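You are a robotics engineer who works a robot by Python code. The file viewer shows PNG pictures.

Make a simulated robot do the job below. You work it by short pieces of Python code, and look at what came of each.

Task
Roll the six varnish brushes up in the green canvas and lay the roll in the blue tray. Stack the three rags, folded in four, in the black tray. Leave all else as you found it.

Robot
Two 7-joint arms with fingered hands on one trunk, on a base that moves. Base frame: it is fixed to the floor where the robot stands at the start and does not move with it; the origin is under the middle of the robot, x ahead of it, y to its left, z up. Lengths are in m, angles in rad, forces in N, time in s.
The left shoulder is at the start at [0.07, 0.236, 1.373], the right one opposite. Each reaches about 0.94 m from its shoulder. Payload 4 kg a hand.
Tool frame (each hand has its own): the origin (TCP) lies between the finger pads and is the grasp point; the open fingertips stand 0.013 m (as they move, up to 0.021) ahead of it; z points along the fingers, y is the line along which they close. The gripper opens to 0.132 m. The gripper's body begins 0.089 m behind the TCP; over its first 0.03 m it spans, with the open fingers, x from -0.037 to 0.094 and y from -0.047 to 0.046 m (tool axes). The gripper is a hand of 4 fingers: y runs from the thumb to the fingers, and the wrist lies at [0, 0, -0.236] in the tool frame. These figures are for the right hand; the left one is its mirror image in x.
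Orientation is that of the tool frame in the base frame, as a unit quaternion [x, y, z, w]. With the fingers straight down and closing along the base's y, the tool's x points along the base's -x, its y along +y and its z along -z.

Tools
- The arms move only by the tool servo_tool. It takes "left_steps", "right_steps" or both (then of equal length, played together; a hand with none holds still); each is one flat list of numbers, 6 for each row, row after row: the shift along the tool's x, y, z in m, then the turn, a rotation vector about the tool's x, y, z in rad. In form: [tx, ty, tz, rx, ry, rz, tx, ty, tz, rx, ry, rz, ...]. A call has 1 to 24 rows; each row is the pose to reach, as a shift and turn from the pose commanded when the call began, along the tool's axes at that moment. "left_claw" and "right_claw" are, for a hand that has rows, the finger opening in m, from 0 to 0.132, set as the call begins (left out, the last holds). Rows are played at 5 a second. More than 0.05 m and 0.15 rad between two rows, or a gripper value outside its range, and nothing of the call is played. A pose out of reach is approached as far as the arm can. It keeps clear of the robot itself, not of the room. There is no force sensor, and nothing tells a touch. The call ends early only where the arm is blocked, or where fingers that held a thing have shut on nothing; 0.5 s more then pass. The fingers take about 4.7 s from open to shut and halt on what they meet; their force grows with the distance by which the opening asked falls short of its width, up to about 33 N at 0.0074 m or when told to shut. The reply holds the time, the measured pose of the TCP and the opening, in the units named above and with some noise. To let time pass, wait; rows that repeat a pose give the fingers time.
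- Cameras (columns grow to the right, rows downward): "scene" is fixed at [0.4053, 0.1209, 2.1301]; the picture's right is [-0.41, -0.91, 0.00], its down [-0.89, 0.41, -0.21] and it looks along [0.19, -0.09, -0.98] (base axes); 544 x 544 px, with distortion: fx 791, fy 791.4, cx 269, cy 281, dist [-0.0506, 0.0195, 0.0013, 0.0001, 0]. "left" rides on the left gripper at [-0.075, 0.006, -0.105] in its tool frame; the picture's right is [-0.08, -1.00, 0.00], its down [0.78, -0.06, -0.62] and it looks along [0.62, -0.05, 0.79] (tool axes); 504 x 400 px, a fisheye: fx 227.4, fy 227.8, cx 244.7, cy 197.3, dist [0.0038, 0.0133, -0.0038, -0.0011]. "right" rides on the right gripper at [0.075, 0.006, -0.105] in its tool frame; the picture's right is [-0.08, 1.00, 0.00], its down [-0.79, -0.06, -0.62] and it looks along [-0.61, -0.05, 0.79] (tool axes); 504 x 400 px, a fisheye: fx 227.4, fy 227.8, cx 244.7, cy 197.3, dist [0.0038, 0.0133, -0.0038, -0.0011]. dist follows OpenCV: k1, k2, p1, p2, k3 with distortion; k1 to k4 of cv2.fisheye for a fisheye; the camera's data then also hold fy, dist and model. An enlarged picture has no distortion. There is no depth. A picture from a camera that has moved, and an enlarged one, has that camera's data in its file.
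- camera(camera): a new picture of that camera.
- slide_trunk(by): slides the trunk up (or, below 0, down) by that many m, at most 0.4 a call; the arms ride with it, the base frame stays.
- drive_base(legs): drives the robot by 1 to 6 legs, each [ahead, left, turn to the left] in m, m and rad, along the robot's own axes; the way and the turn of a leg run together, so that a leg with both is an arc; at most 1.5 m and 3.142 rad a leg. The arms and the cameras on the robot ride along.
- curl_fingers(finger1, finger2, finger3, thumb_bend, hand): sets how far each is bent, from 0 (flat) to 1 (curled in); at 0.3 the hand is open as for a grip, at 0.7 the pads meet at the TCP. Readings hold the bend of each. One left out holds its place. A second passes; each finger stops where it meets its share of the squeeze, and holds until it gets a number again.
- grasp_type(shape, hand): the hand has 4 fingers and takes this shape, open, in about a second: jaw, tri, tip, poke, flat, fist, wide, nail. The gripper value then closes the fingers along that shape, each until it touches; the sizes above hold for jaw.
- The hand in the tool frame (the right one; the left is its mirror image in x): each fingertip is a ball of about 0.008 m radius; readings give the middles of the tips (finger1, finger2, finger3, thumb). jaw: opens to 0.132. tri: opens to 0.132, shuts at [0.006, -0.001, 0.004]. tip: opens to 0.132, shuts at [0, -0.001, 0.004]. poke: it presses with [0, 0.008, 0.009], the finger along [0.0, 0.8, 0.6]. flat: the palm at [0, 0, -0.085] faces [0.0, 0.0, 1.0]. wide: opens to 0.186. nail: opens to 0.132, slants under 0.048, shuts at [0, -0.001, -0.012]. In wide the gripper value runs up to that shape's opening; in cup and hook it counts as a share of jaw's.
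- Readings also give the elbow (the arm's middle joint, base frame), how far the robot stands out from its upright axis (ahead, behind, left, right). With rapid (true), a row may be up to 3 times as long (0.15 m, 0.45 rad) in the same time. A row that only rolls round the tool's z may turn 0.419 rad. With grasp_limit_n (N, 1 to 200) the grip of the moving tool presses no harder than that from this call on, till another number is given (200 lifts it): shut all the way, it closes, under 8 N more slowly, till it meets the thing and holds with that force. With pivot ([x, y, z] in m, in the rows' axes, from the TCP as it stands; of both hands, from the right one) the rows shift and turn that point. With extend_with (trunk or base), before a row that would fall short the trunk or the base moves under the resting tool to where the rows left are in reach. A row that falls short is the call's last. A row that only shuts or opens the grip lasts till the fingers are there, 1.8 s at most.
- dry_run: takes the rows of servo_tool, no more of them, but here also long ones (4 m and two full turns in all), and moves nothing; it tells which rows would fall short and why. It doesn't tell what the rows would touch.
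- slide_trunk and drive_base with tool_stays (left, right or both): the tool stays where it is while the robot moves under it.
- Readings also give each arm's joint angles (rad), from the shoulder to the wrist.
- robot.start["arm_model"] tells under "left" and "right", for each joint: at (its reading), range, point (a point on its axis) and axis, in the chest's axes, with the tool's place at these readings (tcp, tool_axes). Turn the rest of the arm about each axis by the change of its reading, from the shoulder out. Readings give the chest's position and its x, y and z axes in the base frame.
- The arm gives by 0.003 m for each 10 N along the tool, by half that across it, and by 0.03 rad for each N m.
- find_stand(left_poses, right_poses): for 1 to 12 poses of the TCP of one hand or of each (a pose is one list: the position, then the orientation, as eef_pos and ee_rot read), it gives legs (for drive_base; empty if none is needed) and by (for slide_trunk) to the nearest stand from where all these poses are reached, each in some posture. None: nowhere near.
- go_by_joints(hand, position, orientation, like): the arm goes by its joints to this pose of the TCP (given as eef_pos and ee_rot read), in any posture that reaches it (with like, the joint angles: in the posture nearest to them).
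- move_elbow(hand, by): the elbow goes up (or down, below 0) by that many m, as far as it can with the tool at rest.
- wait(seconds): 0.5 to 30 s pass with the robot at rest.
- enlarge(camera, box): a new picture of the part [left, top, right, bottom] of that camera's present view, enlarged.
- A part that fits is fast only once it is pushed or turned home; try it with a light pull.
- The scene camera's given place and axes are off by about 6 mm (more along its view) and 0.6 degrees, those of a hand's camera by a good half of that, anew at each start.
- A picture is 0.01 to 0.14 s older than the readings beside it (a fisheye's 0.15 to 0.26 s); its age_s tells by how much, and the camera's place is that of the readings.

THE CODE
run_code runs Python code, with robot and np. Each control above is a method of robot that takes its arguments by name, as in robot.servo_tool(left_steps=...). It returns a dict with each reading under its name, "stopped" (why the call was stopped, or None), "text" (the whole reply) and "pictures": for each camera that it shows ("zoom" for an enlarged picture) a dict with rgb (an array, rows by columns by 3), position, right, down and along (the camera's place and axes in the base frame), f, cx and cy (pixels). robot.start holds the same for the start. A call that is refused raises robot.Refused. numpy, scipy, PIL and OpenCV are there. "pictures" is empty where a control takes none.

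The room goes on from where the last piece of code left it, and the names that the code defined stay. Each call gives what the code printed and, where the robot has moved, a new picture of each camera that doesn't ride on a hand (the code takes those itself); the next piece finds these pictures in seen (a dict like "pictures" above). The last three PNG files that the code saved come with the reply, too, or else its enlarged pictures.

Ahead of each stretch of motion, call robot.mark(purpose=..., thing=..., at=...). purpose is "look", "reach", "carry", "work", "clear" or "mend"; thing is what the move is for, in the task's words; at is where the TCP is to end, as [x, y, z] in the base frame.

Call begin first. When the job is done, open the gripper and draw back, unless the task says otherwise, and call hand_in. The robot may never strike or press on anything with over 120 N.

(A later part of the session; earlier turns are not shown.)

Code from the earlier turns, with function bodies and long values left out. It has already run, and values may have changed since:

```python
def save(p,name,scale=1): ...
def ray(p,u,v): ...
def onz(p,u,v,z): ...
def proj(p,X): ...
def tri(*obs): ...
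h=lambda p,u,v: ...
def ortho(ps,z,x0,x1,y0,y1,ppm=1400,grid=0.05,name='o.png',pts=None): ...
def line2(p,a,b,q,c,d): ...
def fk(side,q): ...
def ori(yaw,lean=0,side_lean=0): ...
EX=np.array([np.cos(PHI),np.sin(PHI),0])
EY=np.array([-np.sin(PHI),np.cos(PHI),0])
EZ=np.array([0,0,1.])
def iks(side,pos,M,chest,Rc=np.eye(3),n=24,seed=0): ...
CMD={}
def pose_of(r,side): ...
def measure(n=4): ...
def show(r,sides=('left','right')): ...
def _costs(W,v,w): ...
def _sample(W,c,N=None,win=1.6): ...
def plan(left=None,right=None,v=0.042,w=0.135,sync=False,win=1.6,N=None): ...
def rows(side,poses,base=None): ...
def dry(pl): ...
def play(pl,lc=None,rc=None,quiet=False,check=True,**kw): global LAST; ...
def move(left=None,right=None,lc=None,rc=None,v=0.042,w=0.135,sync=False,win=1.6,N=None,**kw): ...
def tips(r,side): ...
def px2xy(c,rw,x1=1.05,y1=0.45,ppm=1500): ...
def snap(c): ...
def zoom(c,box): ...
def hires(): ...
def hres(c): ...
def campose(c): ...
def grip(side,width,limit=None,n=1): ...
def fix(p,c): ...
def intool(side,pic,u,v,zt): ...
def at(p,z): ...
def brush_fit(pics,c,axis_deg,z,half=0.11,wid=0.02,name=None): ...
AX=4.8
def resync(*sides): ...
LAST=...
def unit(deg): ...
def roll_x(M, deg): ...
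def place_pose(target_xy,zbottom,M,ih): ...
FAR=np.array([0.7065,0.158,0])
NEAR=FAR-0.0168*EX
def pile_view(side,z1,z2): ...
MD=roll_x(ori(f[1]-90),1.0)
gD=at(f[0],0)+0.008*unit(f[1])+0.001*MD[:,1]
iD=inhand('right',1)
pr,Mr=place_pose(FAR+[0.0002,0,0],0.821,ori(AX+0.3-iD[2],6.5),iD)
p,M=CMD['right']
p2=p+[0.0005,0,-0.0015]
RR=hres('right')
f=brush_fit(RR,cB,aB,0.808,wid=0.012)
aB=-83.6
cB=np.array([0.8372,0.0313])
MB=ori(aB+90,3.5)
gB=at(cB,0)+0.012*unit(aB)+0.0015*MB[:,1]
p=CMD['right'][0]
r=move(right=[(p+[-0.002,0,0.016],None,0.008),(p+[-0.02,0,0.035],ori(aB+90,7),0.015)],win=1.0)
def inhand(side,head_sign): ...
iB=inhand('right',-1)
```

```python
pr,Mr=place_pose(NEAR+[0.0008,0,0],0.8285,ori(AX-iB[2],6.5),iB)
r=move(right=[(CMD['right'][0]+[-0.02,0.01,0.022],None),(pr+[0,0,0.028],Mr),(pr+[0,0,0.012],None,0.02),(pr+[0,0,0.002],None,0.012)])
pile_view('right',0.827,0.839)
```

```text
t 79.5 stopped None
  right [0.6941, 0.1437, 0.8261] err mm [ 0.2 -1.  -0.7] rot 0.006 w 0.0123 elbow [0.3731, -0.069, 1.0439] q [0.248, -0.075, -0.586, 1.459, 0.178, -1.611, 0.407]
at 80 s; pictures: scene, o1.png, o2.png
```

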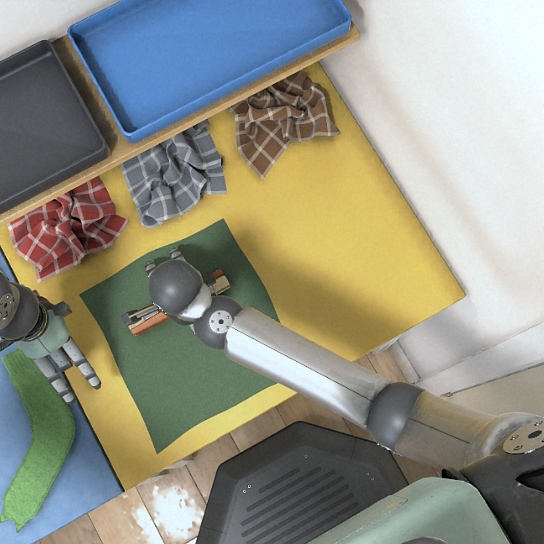

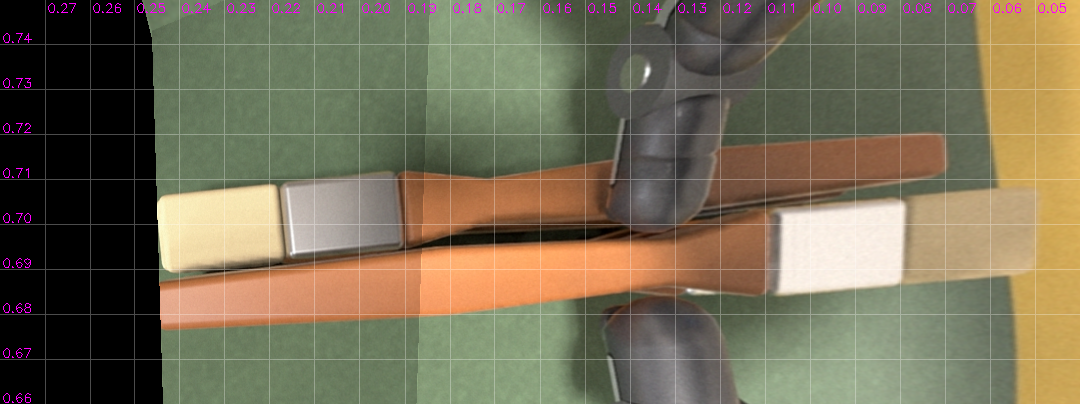

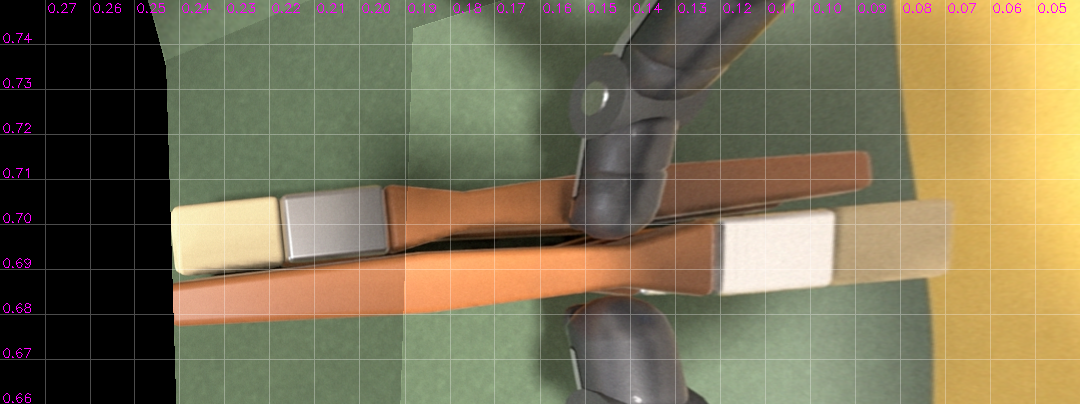

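```python
p,M=CMD['right']; p2=p+[0.0004,0,-0.0015]
robot.mark(purpose='clear',thing='varnish brush',at=[0.76,0.045,0.88])
r=play({'right':[(p2,M)]},check=False,quiet=True)
r=play({'right':[(p2,M)]*2},rc=0.023,check=False,quiet=True)
MR=ori(-85.8,8); ML=ori(94.2,8)
r=move(right=[(p2+[0,0,0.035],None,0.02),((0.765,0.045,0.88),MR)],left=[((0.755,0.29,0.88),ML)])
for side in ('right','left'):
    r=robot.grasp_type(shape='tip',hand=side); LAST=r; print(r[side+'_width'],r[side+'_fingertips'],r[side+'_bend'])
RR=hres('right'); LL=hres('left')
ortho(RR,0.801,0.6,0.9,-0.05,0.35,ppm=2500,name='or.png'); ortho(LL,0.802,0.6,0.9,-0.05,0.35,ppm=2500,name='ol.png');
```

```text
t 85.5 stopped None
  left [0.7549, 0.2893, 0.8795] err mm [-0.1 -0.7 -0.5] rot 0.005 w 0.0258 elbow [0.5558, 0.472, 1.3389] q [1.517, 0.367, -2.094, 1.422, -0.96, -0.098, -2.066]
  right [0.7655, 0.0434, 0.8789] err mm [ 0.5 -1.6 -1.1] rot 0.001 w 0.0224 elbow [0.4191, -0.0911, 1.0602] q [0.38, -0.007, -0.501, 1.461, 0.808, -1.719, 1.258]
0.126 [[0.0231, 0.1026, -0.0118], [-0.0005, 0.0724, 0.0056], [-0.0229, 0.1006, -0.0107], [-0.0004, -0.0716, 0.0053]] [0.02, 0.31, 0.02, 0.33]
0.1249 [[-0.0233, 0.1036, -0.0127], [-0.0001, 0.072, 0.0055], [0.023, 0.1, -0.0101], [0.0004, -0.0721, 0.0055]] [0.01, 0.31, 0.02, 0.33]
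at 87 s; pictures: scene, or.png, ol.png
```

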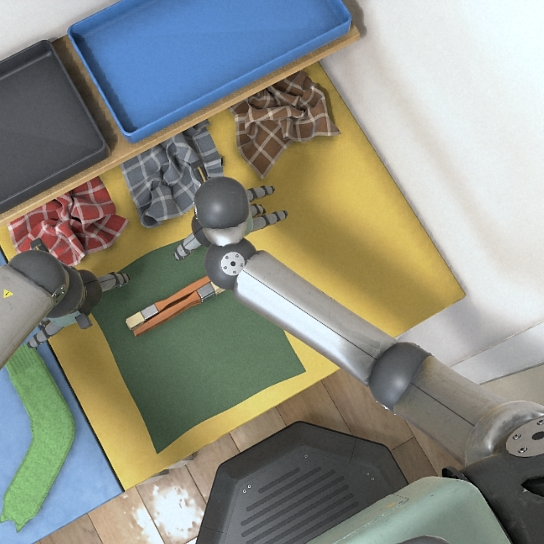

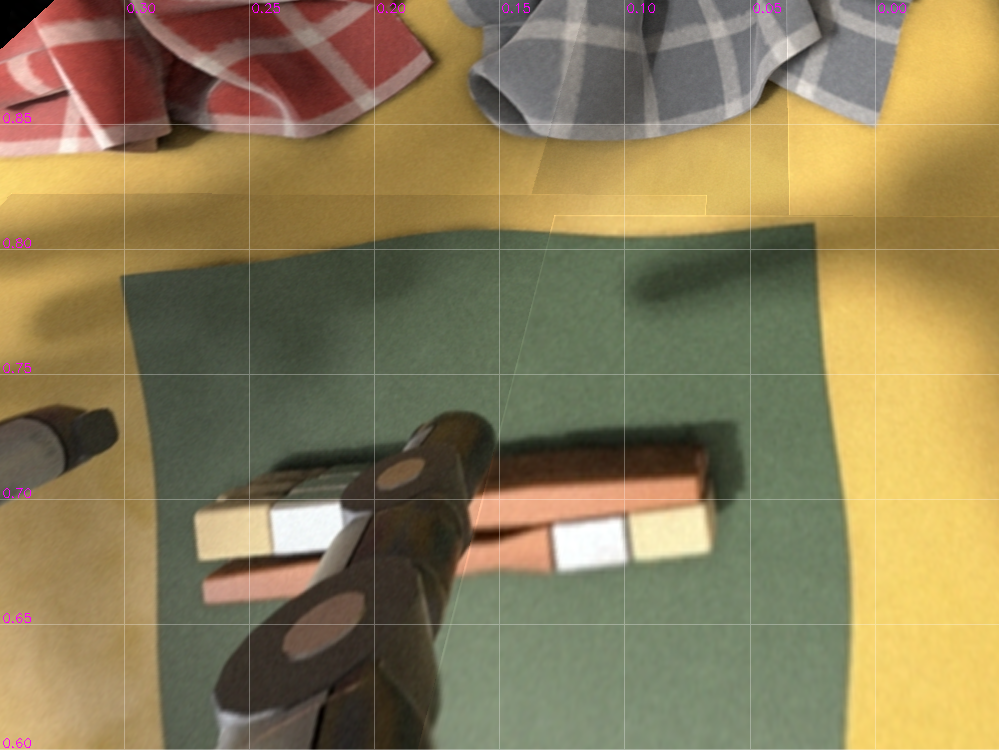

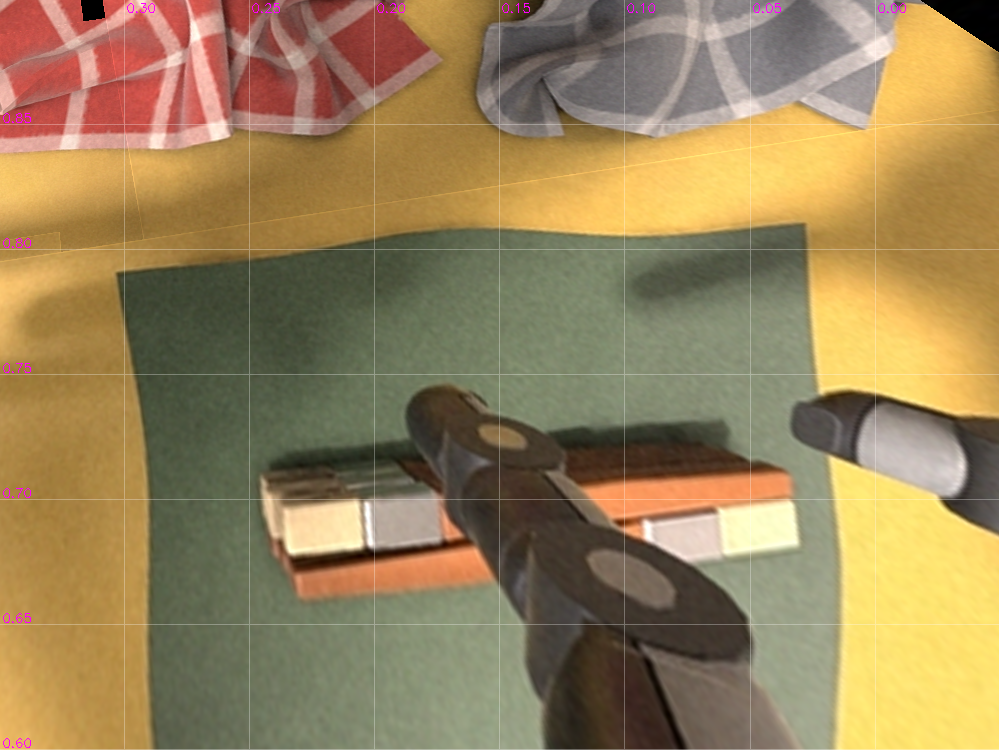

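```python
gR=np.array([0.796,0.0525,0.8125]); gL=np.array([0.782,0.274,0.8135])
robot.mark(purpose='reach',thing='green canvas',at=list(gR))
r=move(right=[(gR+[0,0,0.014],MR,None,14),(gR,None,0.005)],left=[(gL+[0,0,0.014],ML,None,14),(gL,None,0.005)],lc=0.026,rc=0.026,sync=True)
print(tips(r,'right'),tips(r,'left'))
save(zoom('right',[130,80,360,290]),'z.png',2); save(zoom('left',[130,80,360,290]),'zl.png',2)
```

```text
t 92.0 stopped None
  left [0.782, 0.2735, 0.8135] err mm [ 0.  -0.5  0. ] rot 0.004 w 0.0274 elbow [0.562, 0.422, 1.2891] q [1.375, 0.216, -2.133, 1.108, -0.866, -0.035, -2.164]
  right [0.7967, 0.0518, 0.8138] err mm [ 0.7 -0.7  1.3] rot 0.003 w 0.0263 elbow [0.426, -0.0391, 1.073] q [0.417, -0.176, -0.281, 1.152, 0.689, -1.429, 1.204]
[[ 0.8254 -0.0489  0.8289]
 [ 0.7987  0.0301  0.8089]
 [ 0.7798 -0.0516  0.8235]
 [ 0.7954  0.0735  0.8104]] [[0.7957 0.3775 0.8293]
 [0.7811 0.2943 0.8084]
 [0.7503 0.3745 0.8233]
 [0.784  0.2508 0.8109]]
at 92 s; pictures: scene, z.png, zl.png
```

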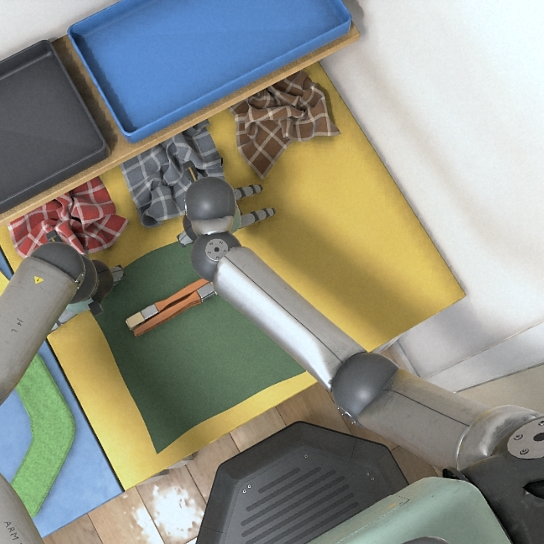

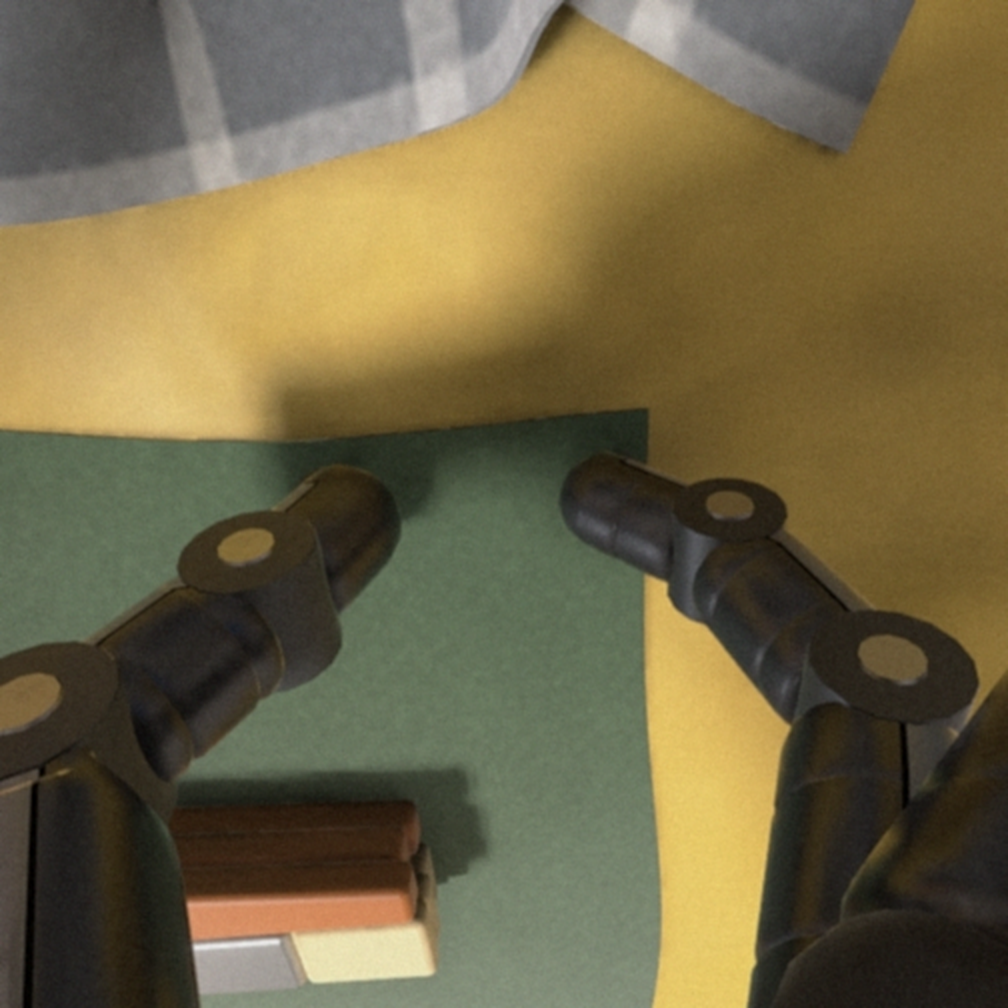

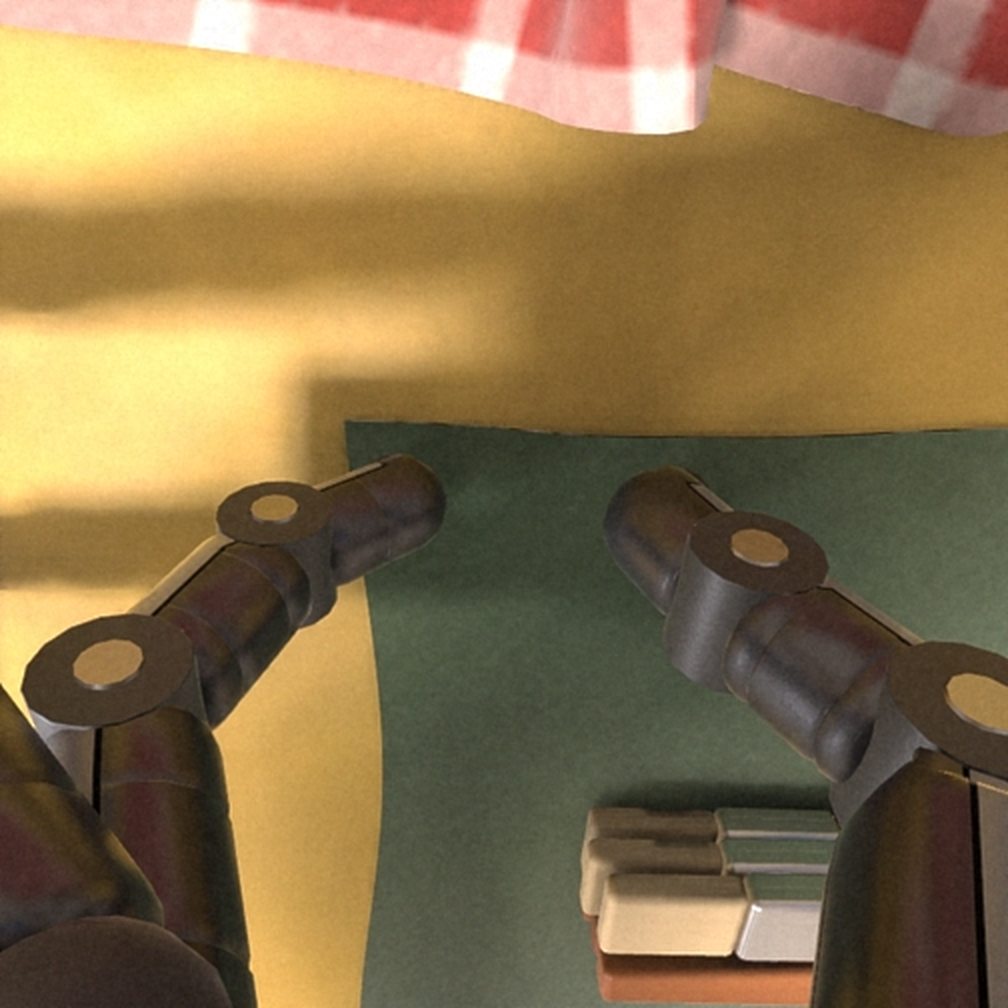

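```python
robot.mark(purpose='work',thing='green canvas',at=list(gR))
pl={'right':[(gR+EY*0.0025*min(i,4),MR) for i in range(1,7)],'left':[(gL-[0,0,0.002]-EY*0.0025*min(i,4),ML) for i in range(1,7)]}
r=play(pl,lc=0.0,rc=0.0,grasp_limit_n=15,check=False)
print(r['right_fingertips'],r['left_fingertips'])
save(zoom('right',[130,80,360,290]),'z.png',2); save(zoom('left',[130,80,360,290]),'zl.png',2)
```

```text
t 93.8 stopped None
  right [0.7954, 0.0609, 0.8147] err mm [ 0.1 -1.6  2.2] rot 0.003 w 0.0 elbow [0.4259, -0.038, 1.0743] q [0.419, -0.178, -0.297, 1.148, 0.654, -1.433, 1.255]
  left [0.7833, 0.2625, 0.8153] err mm [ 0.6 -1.5  3.8] rot 0.004 w 0.0 elbow [0.563, 0.4149, 1.2882] q [1.374, 0.195, -2.128, 1.098, -0.869, -0.038, -2.155]
[[0.0231, 0.1026, -0.0118], [-0.0001, 0.0074, 0.0067], [-0.0229, 0.1019, -0.0129], [-0.0002, -0.0102, 0.0046]] [[-0.0233, 0.1027, -0.0129], [-0.0006, 0.0072, 0.0062], [0.0226, 0.1031, -0.0131], [0.0003, -0.0103, 0.0052]]
at 94 s; pictures: scene, z.png, zl.png
```

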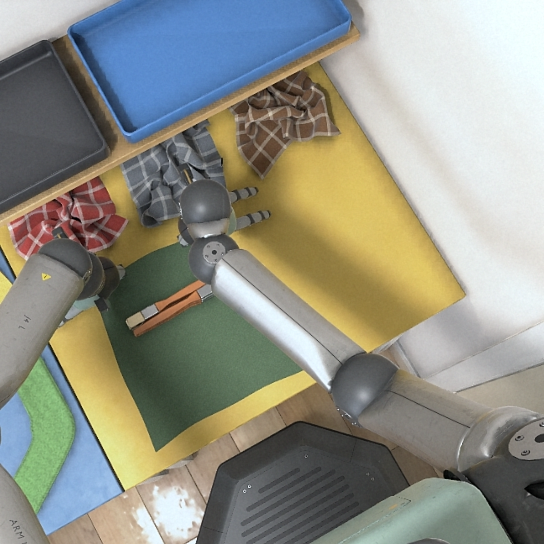

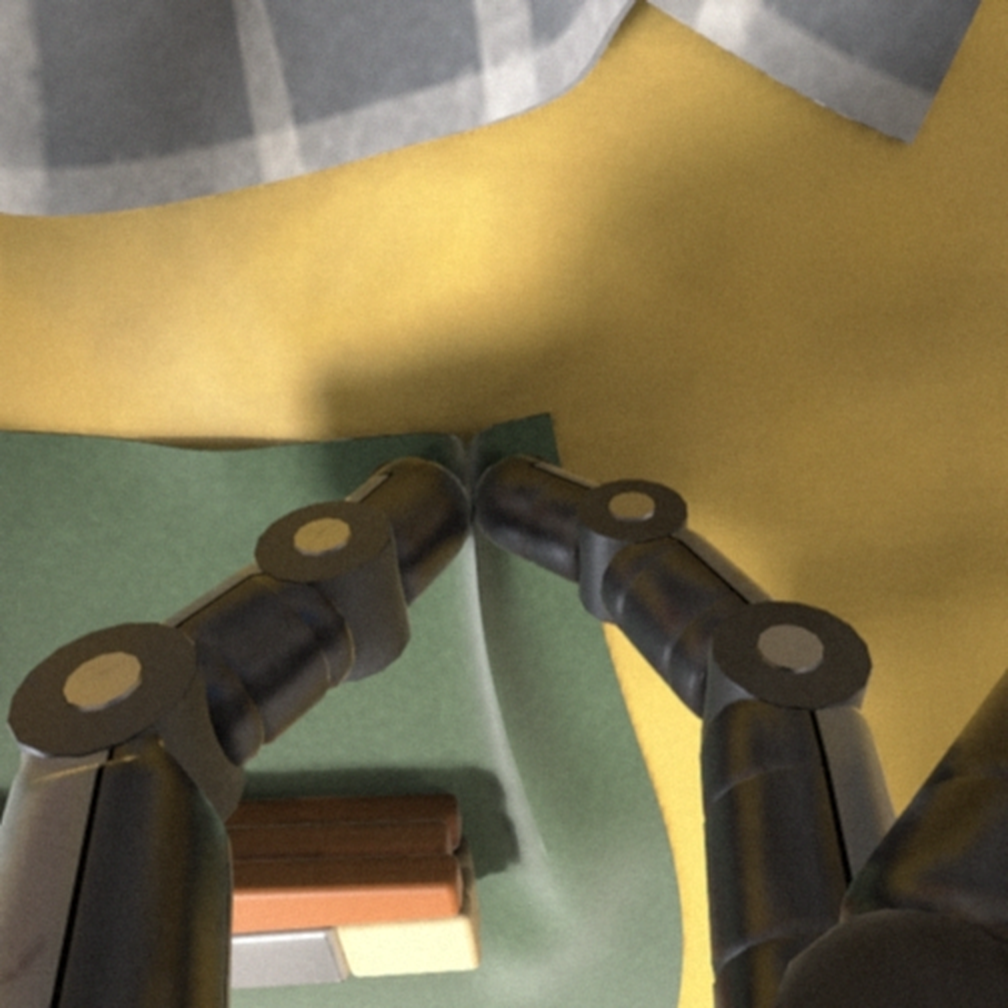

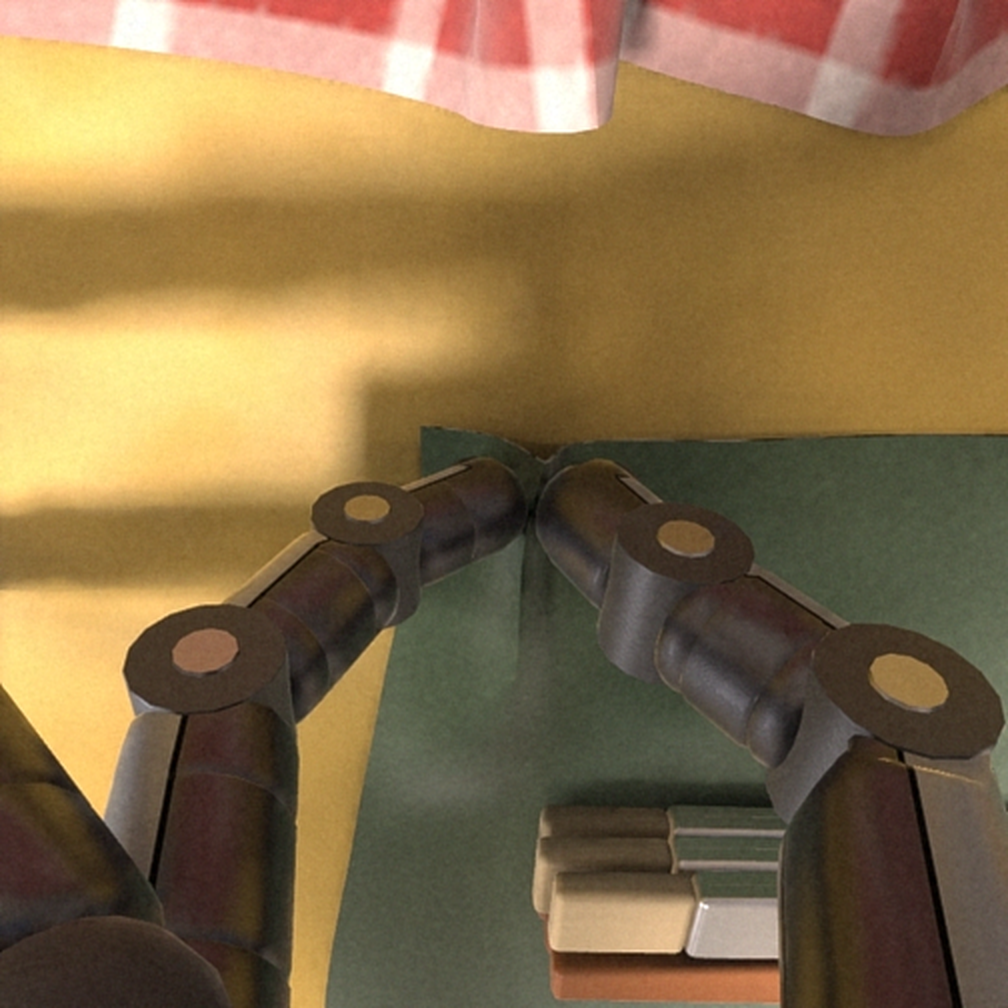

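```python
pR0=CMD['right'][0].copy(); pL0=CMD['left'][0].copy(); pR0[2]=0.8145; pL0[2]=0.815
def arc(p0,dx,dz): return p0+dx*EX+dz*EZ
r=move(right=[(arc(pR0,-0.004,0.018),ori(-85.8,10),0.008),(arc(pR0,-0.022,0.045),ori(-85.8,18))],left=[(arc(pL0,-0.004,0.018),ori(94.2,10),0.008),(arc(pL0,-0.022,0.045),ori(94.2,18))],sync=True,v=0.015,win=1.0)
save(snap('right'),'z.png',2); save(snap('left'),'zl.png',2)
```

```text
t 95.5 stopped None
  left [0.7613, 0.262, 0.8596] err mm [ 0.5 -0.4 -0.4] rot 0.005 w 0.0 elbow [0.5581, 0.4609, 1.3238] q [1.48, 0.33, -2.138, 1.499, -0.845, -0.342, -1.983]
  right [0.7734, 0.0602, 0.8583] err mm [ 0.1 -0.7 -1.2] rot 0.005 w 0.0 elbow [0.3829, -0.074, 1.046] q [0.272, -0.066, -0.473, 1.497, 0.784, -1.454, 1.258]
at 96 s; pictures: scene, z.png, zl.png
```

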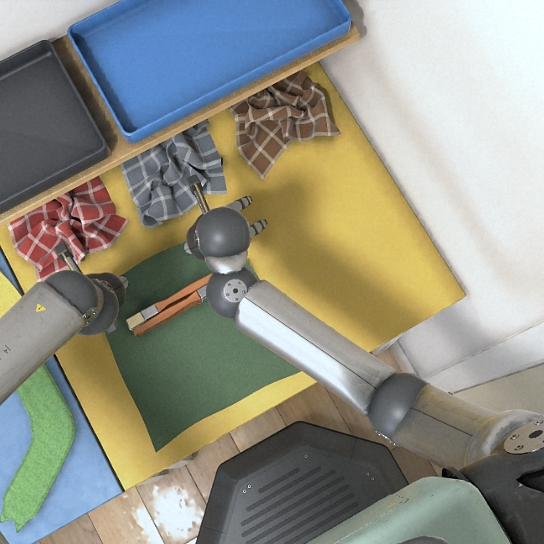

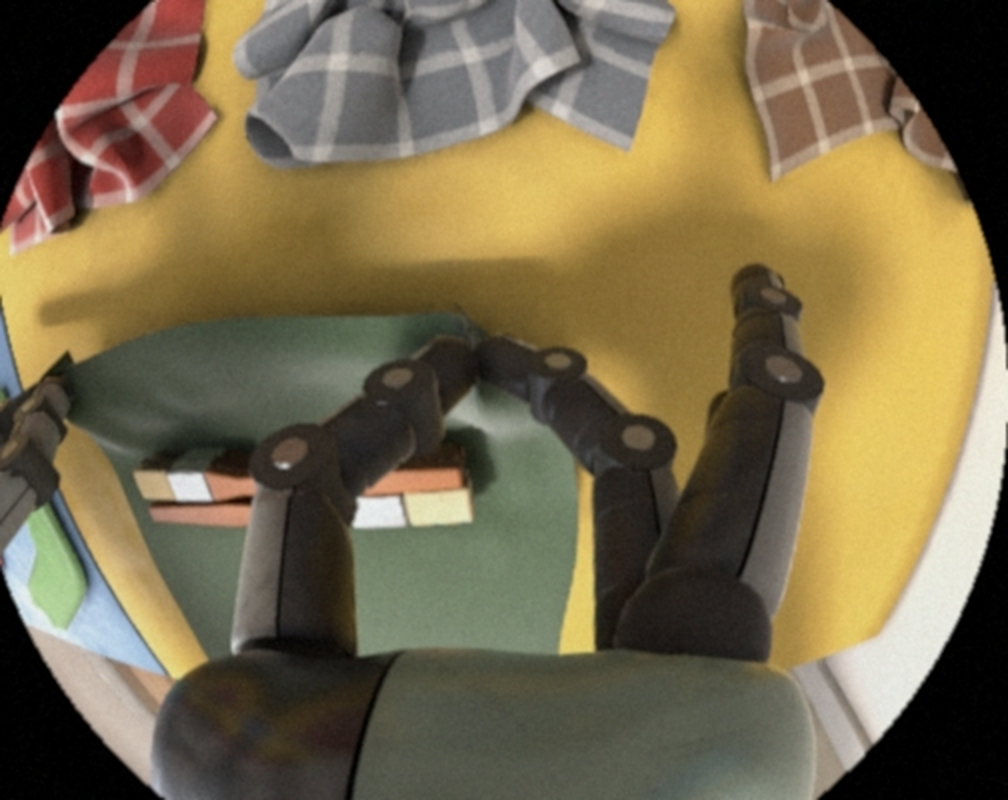

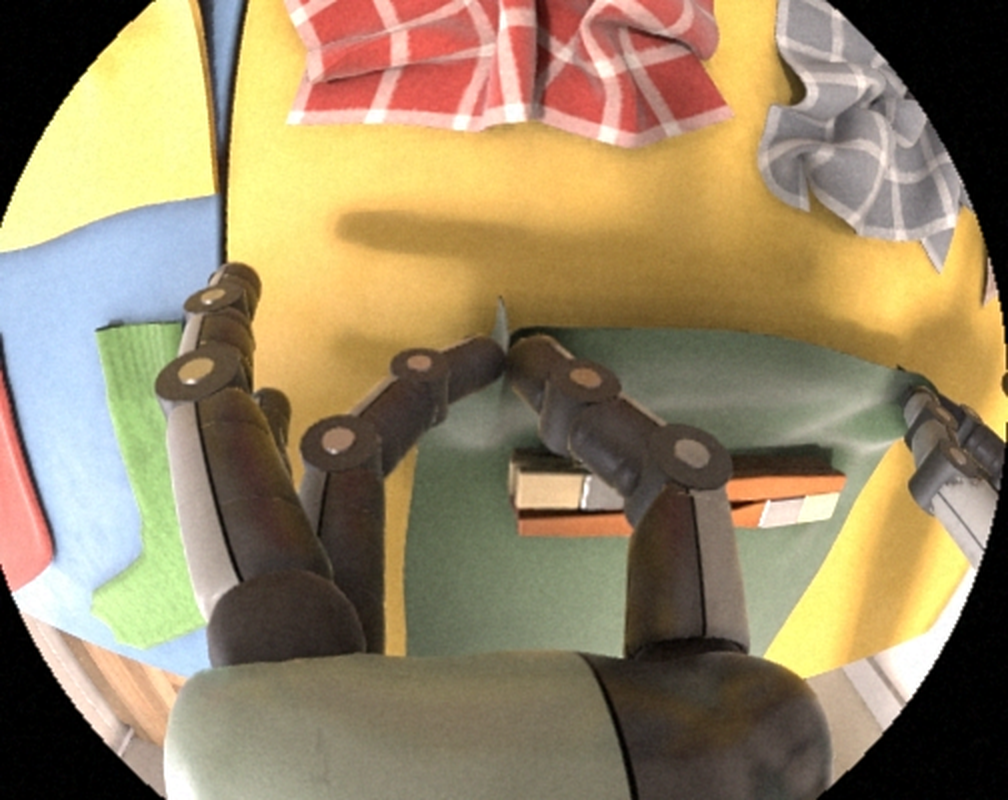

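```python
pts=[(-0.05,0.064,28),(-0.078,0.068,37),(-0.103,0.054,44),(-0.117,0.033,49),(-0.120,0.016,52)]
wr=[(arc(pR0,a,b)-0.005*EY,ori(-85.8,c)) for a,b,c in pts]; wl=[(arc(pL0,a-0.001,b)+0.005*EY,ori(94.2,c)) for a,b,c in pts]
robot.mark(purpose='work',thing='green canvas',at=list(wr[-1][0]))
r=move(right=wr,left=wl,sync=True,v=0.014,win=1.2)
save(snap('right'),'z.png',2); save(snap('left'),'zl.png',2)
S=hires(); ortho(S,0.815,0.45,0.9,-0.1,0.4,ppm=2000);
```

```text
t 98.8 stopped None
  left [0.6611, 0.2586, 0.8315] err mm [-0.6 -1.6  0.5] rot 0.005 w 0.0 elbow [0.5541, 0.433, 1.2699] q [1.346, 0.222, -2.567, 1.843, -0.284, -1.354, -1.901]
  right [0.675, 0.0497, 0.8318] err mm [-1.   1.   1.3] rot 0.010 w 0.0 elbow [0.1931, -0.1459, 1.0321] q [-0.291, 0.108, -0.59, 1.812, 0.606, -0.562, 1.543]
at 100 s; pictures: scene, z.png, zl.png, o.png
```

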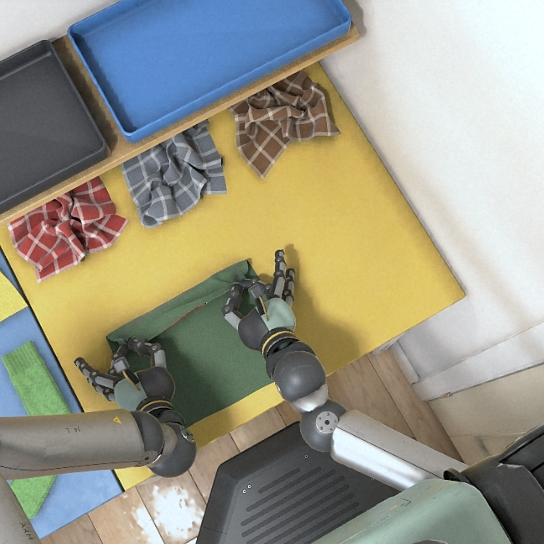

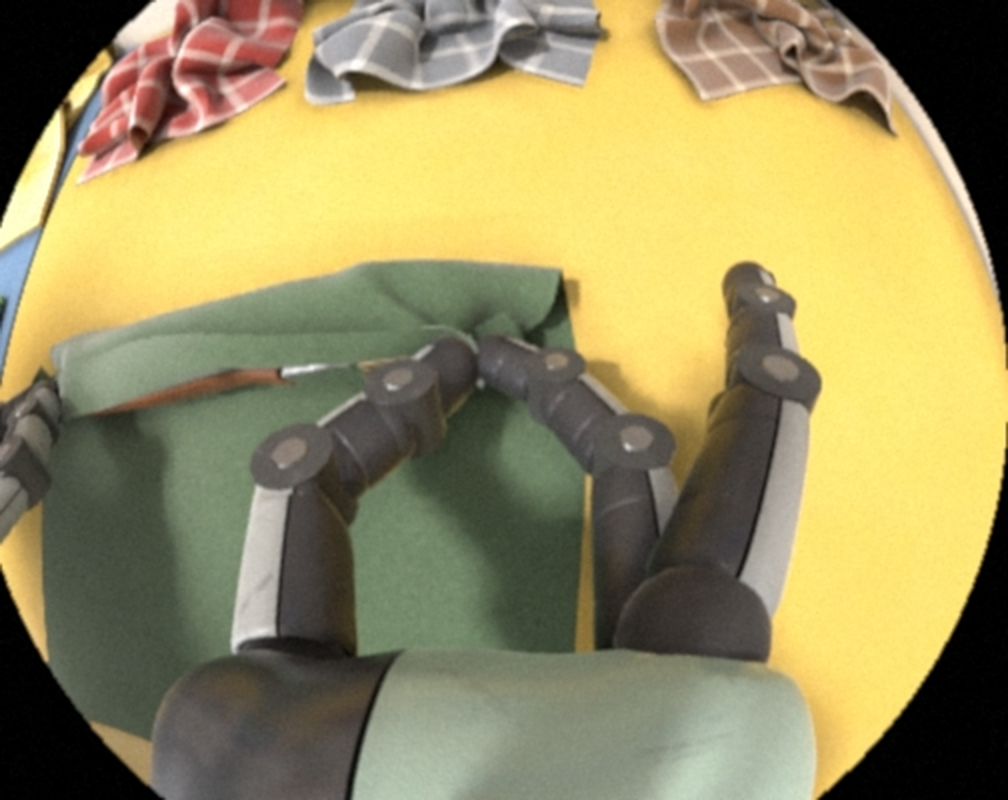

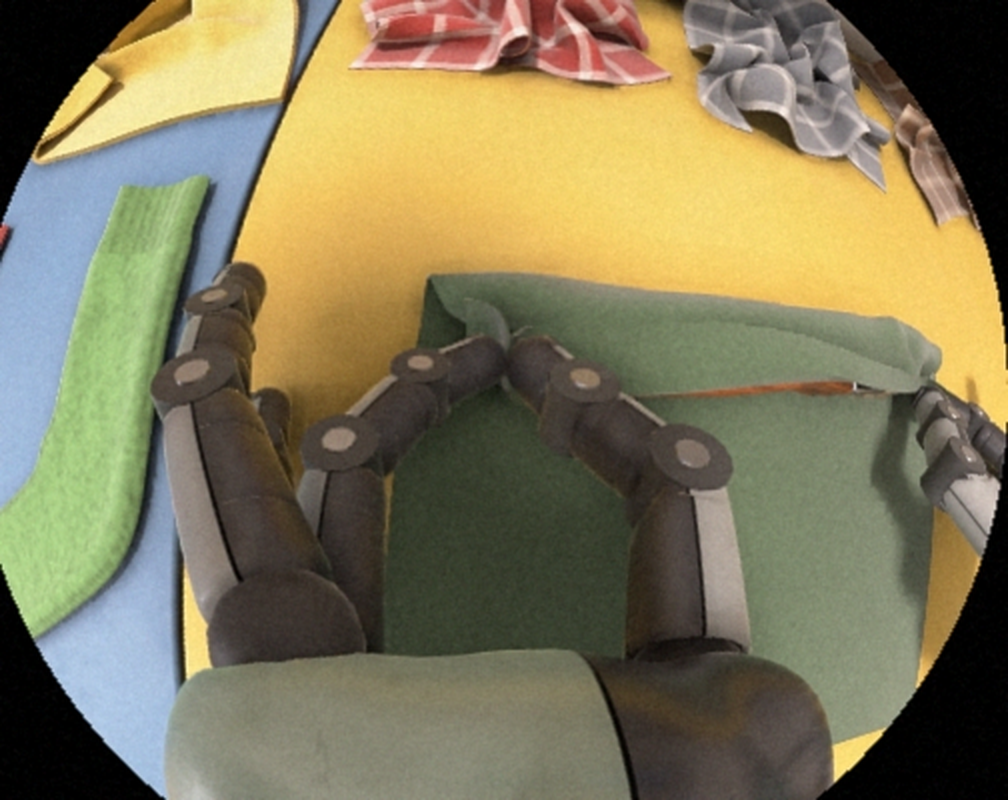

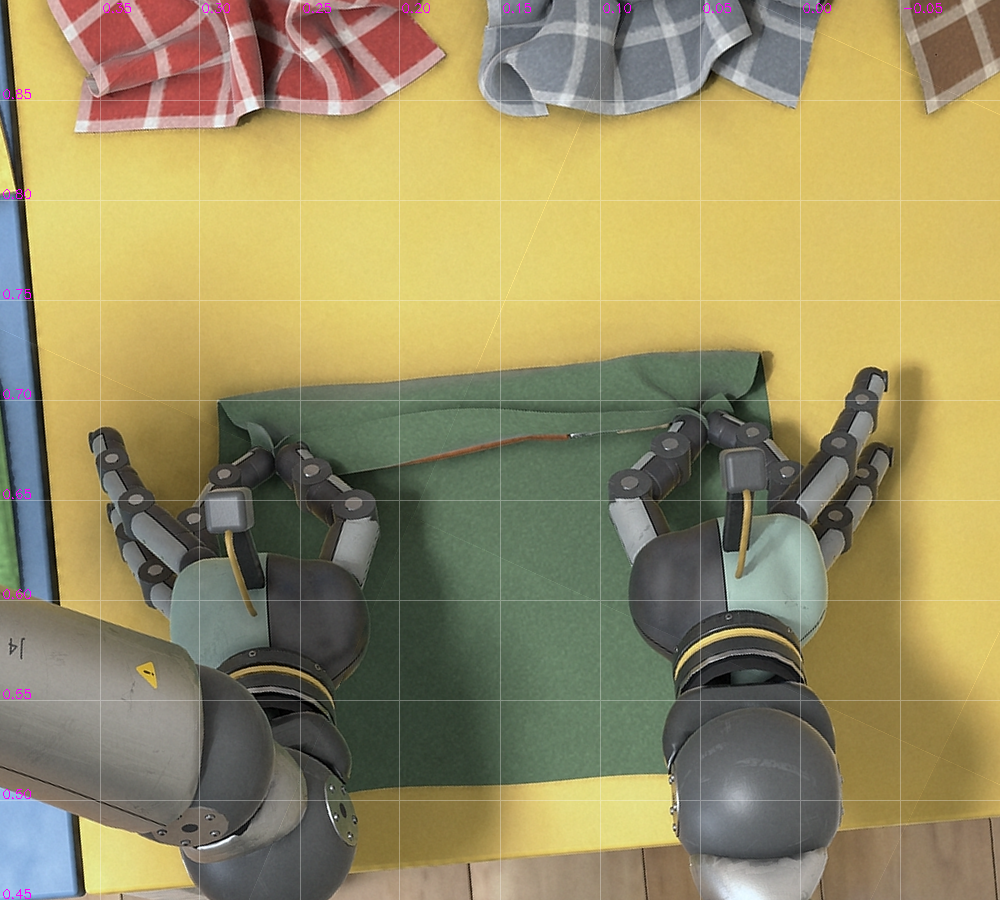

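```python
save(zoom('right',[20,100,290,260]),'z.png',2); save(zoom('left',[200,110,480,270]),'zl.png',2); save(zoom('scene',[95,245,275,375]),'s.png',2)
```

```text
at 100 s; pictures: z.png, zl.png, s.png
```

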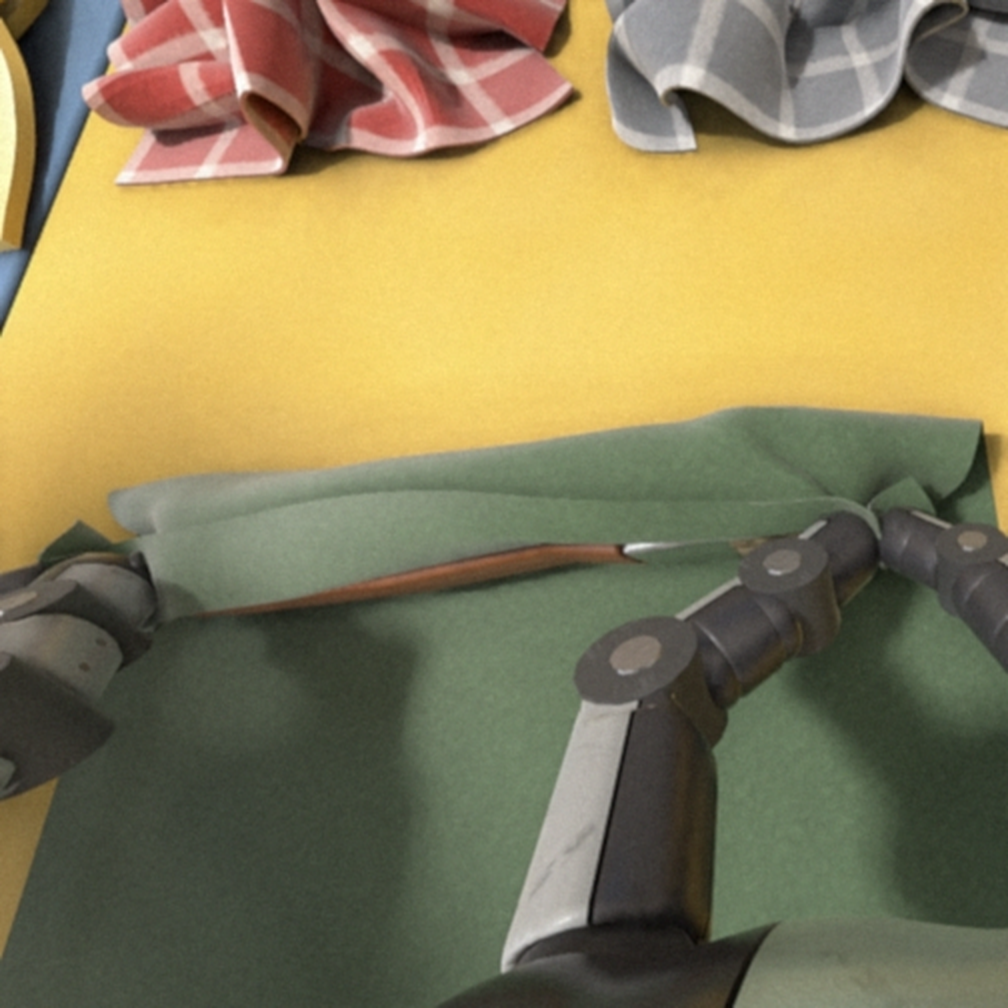

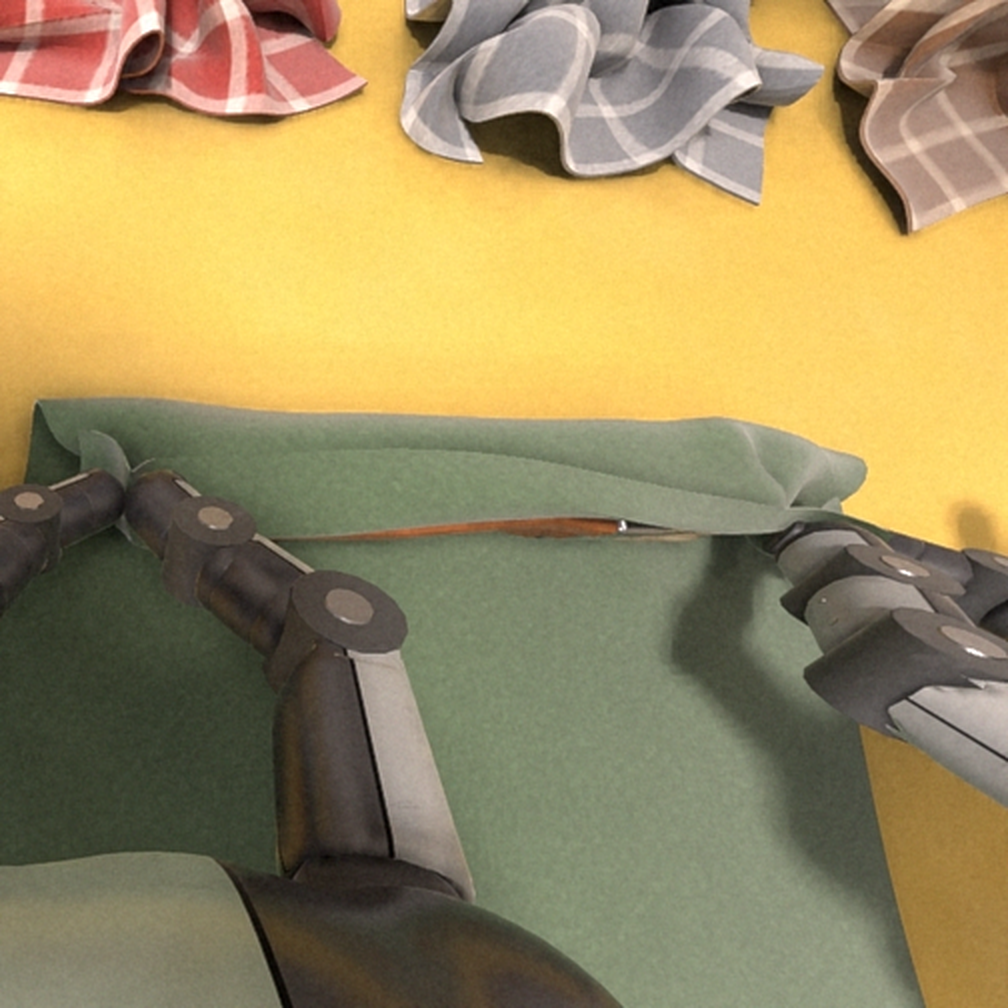

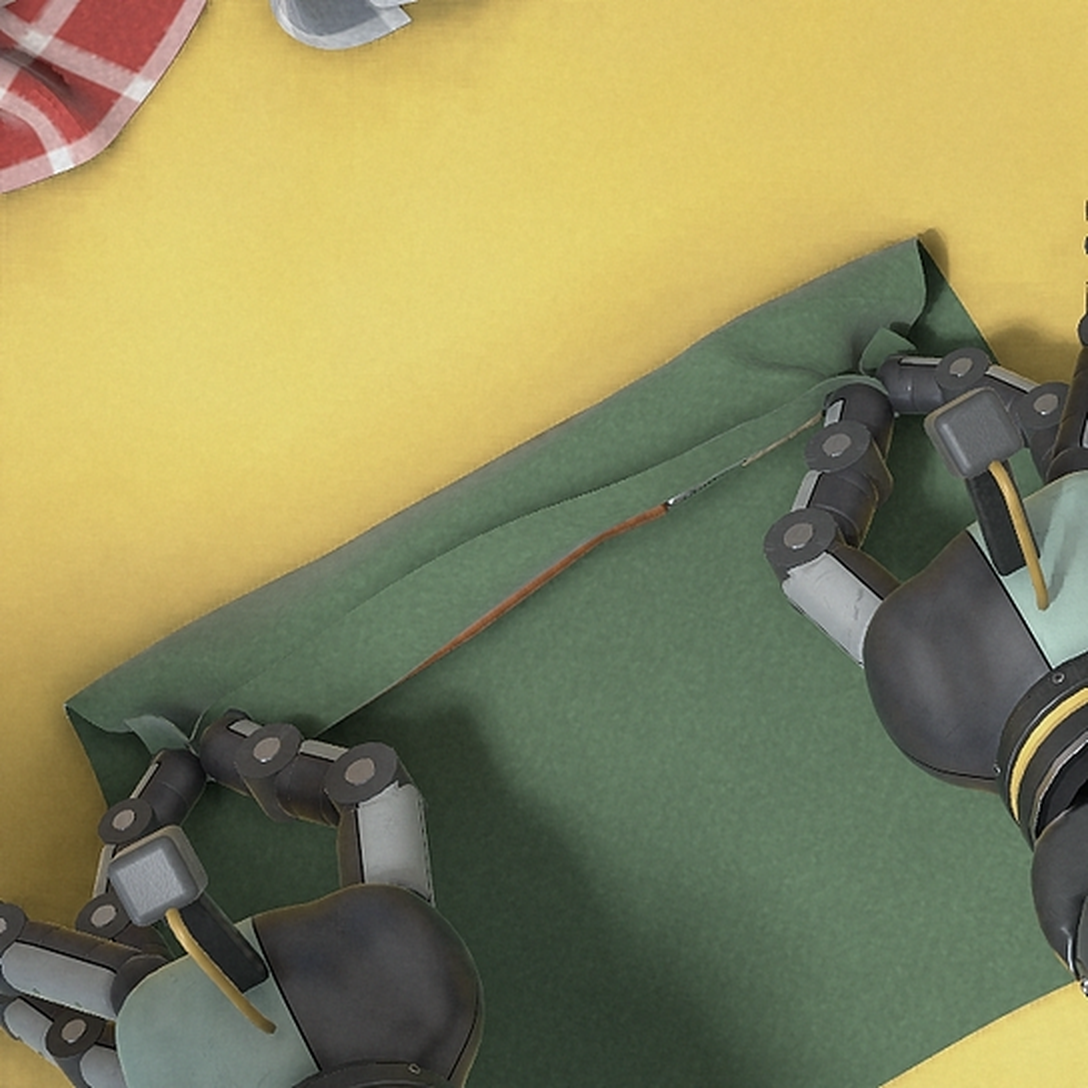

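```python
zr=zoom('right',[20,100,290,260]); zl=zoom('left',[200,110,480,270]); zs=zoom('scene',[95,245,275,375])
print(zr['rgb'].shape,zl['rgb'].shape,zs['rgb'].shape)
print('ferrule start',tri(h(zr,625,550),h(zl,620,527),h(zs,668,505)))
print('right tube end far',tri(h(zr,981,422),h(zl,864,463),h(zs,917,239)))
print('left tube end far',tri(h(zr,108,494),h(zl,38,401),h(zs,65,707)))
print('pile far top right',tri(h(zr,745,407),h(zl,720,418),h(zs,740,315)))
print('corner right',tri(h(zr,910,478),h(zs,882,328)))
print('corner left',tri(h(zl,82,431),h(zs,124,720),h(zr,80,521)))
print(tips(LAST,'right'),tips(LAST,'left'))
save(zoom('right',[100,140,220,220]),'z.png',2); save(zoom('left',[290,150,430,230]),'zl.png',2)
```

```text
(504, 504, 3) (504, 504, 3) (544, 544, 3)
ferrule start (array([0.6783, 0.1154, 0.8277]), [0.0015, 0.0008, 0.0008])
right tube end far (array([0.7183, 0.0212, 0.8207]), [0.0019, 0.0026, 0.0034])
left tube end far (array([0.697 , 0.2878, 0.8191]), [0.0016, 0.0028, 0.0028])
pile far top right (array([0.7172, 0.081 , 0.8319]), [0.0053, 0.0016, 0.0062])
corner right (array([0.7019, 0.041 , 0.8188]), [0.0014, 0.0014])
corner left (array([0.6841, 0.2729, 0.8304]), [0.0026, 0.003, 0.0016])
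[[ 0.6974 -0.0297  0.8481]
 [ 0.6808  0.0443  0.8279]
 [ 0.6685 -0.0359  0.8128]
 [ 0.6765  0.0579  0.8302]] [[0.6727 0.3362 0.8473]
 [0.6659 0.2635 0.8274]
 [0.6445 0.3352 0.8102]
 [0.6648 0.2474 0.8297]]
at 100 s; pictures: z.png, zl.png
```

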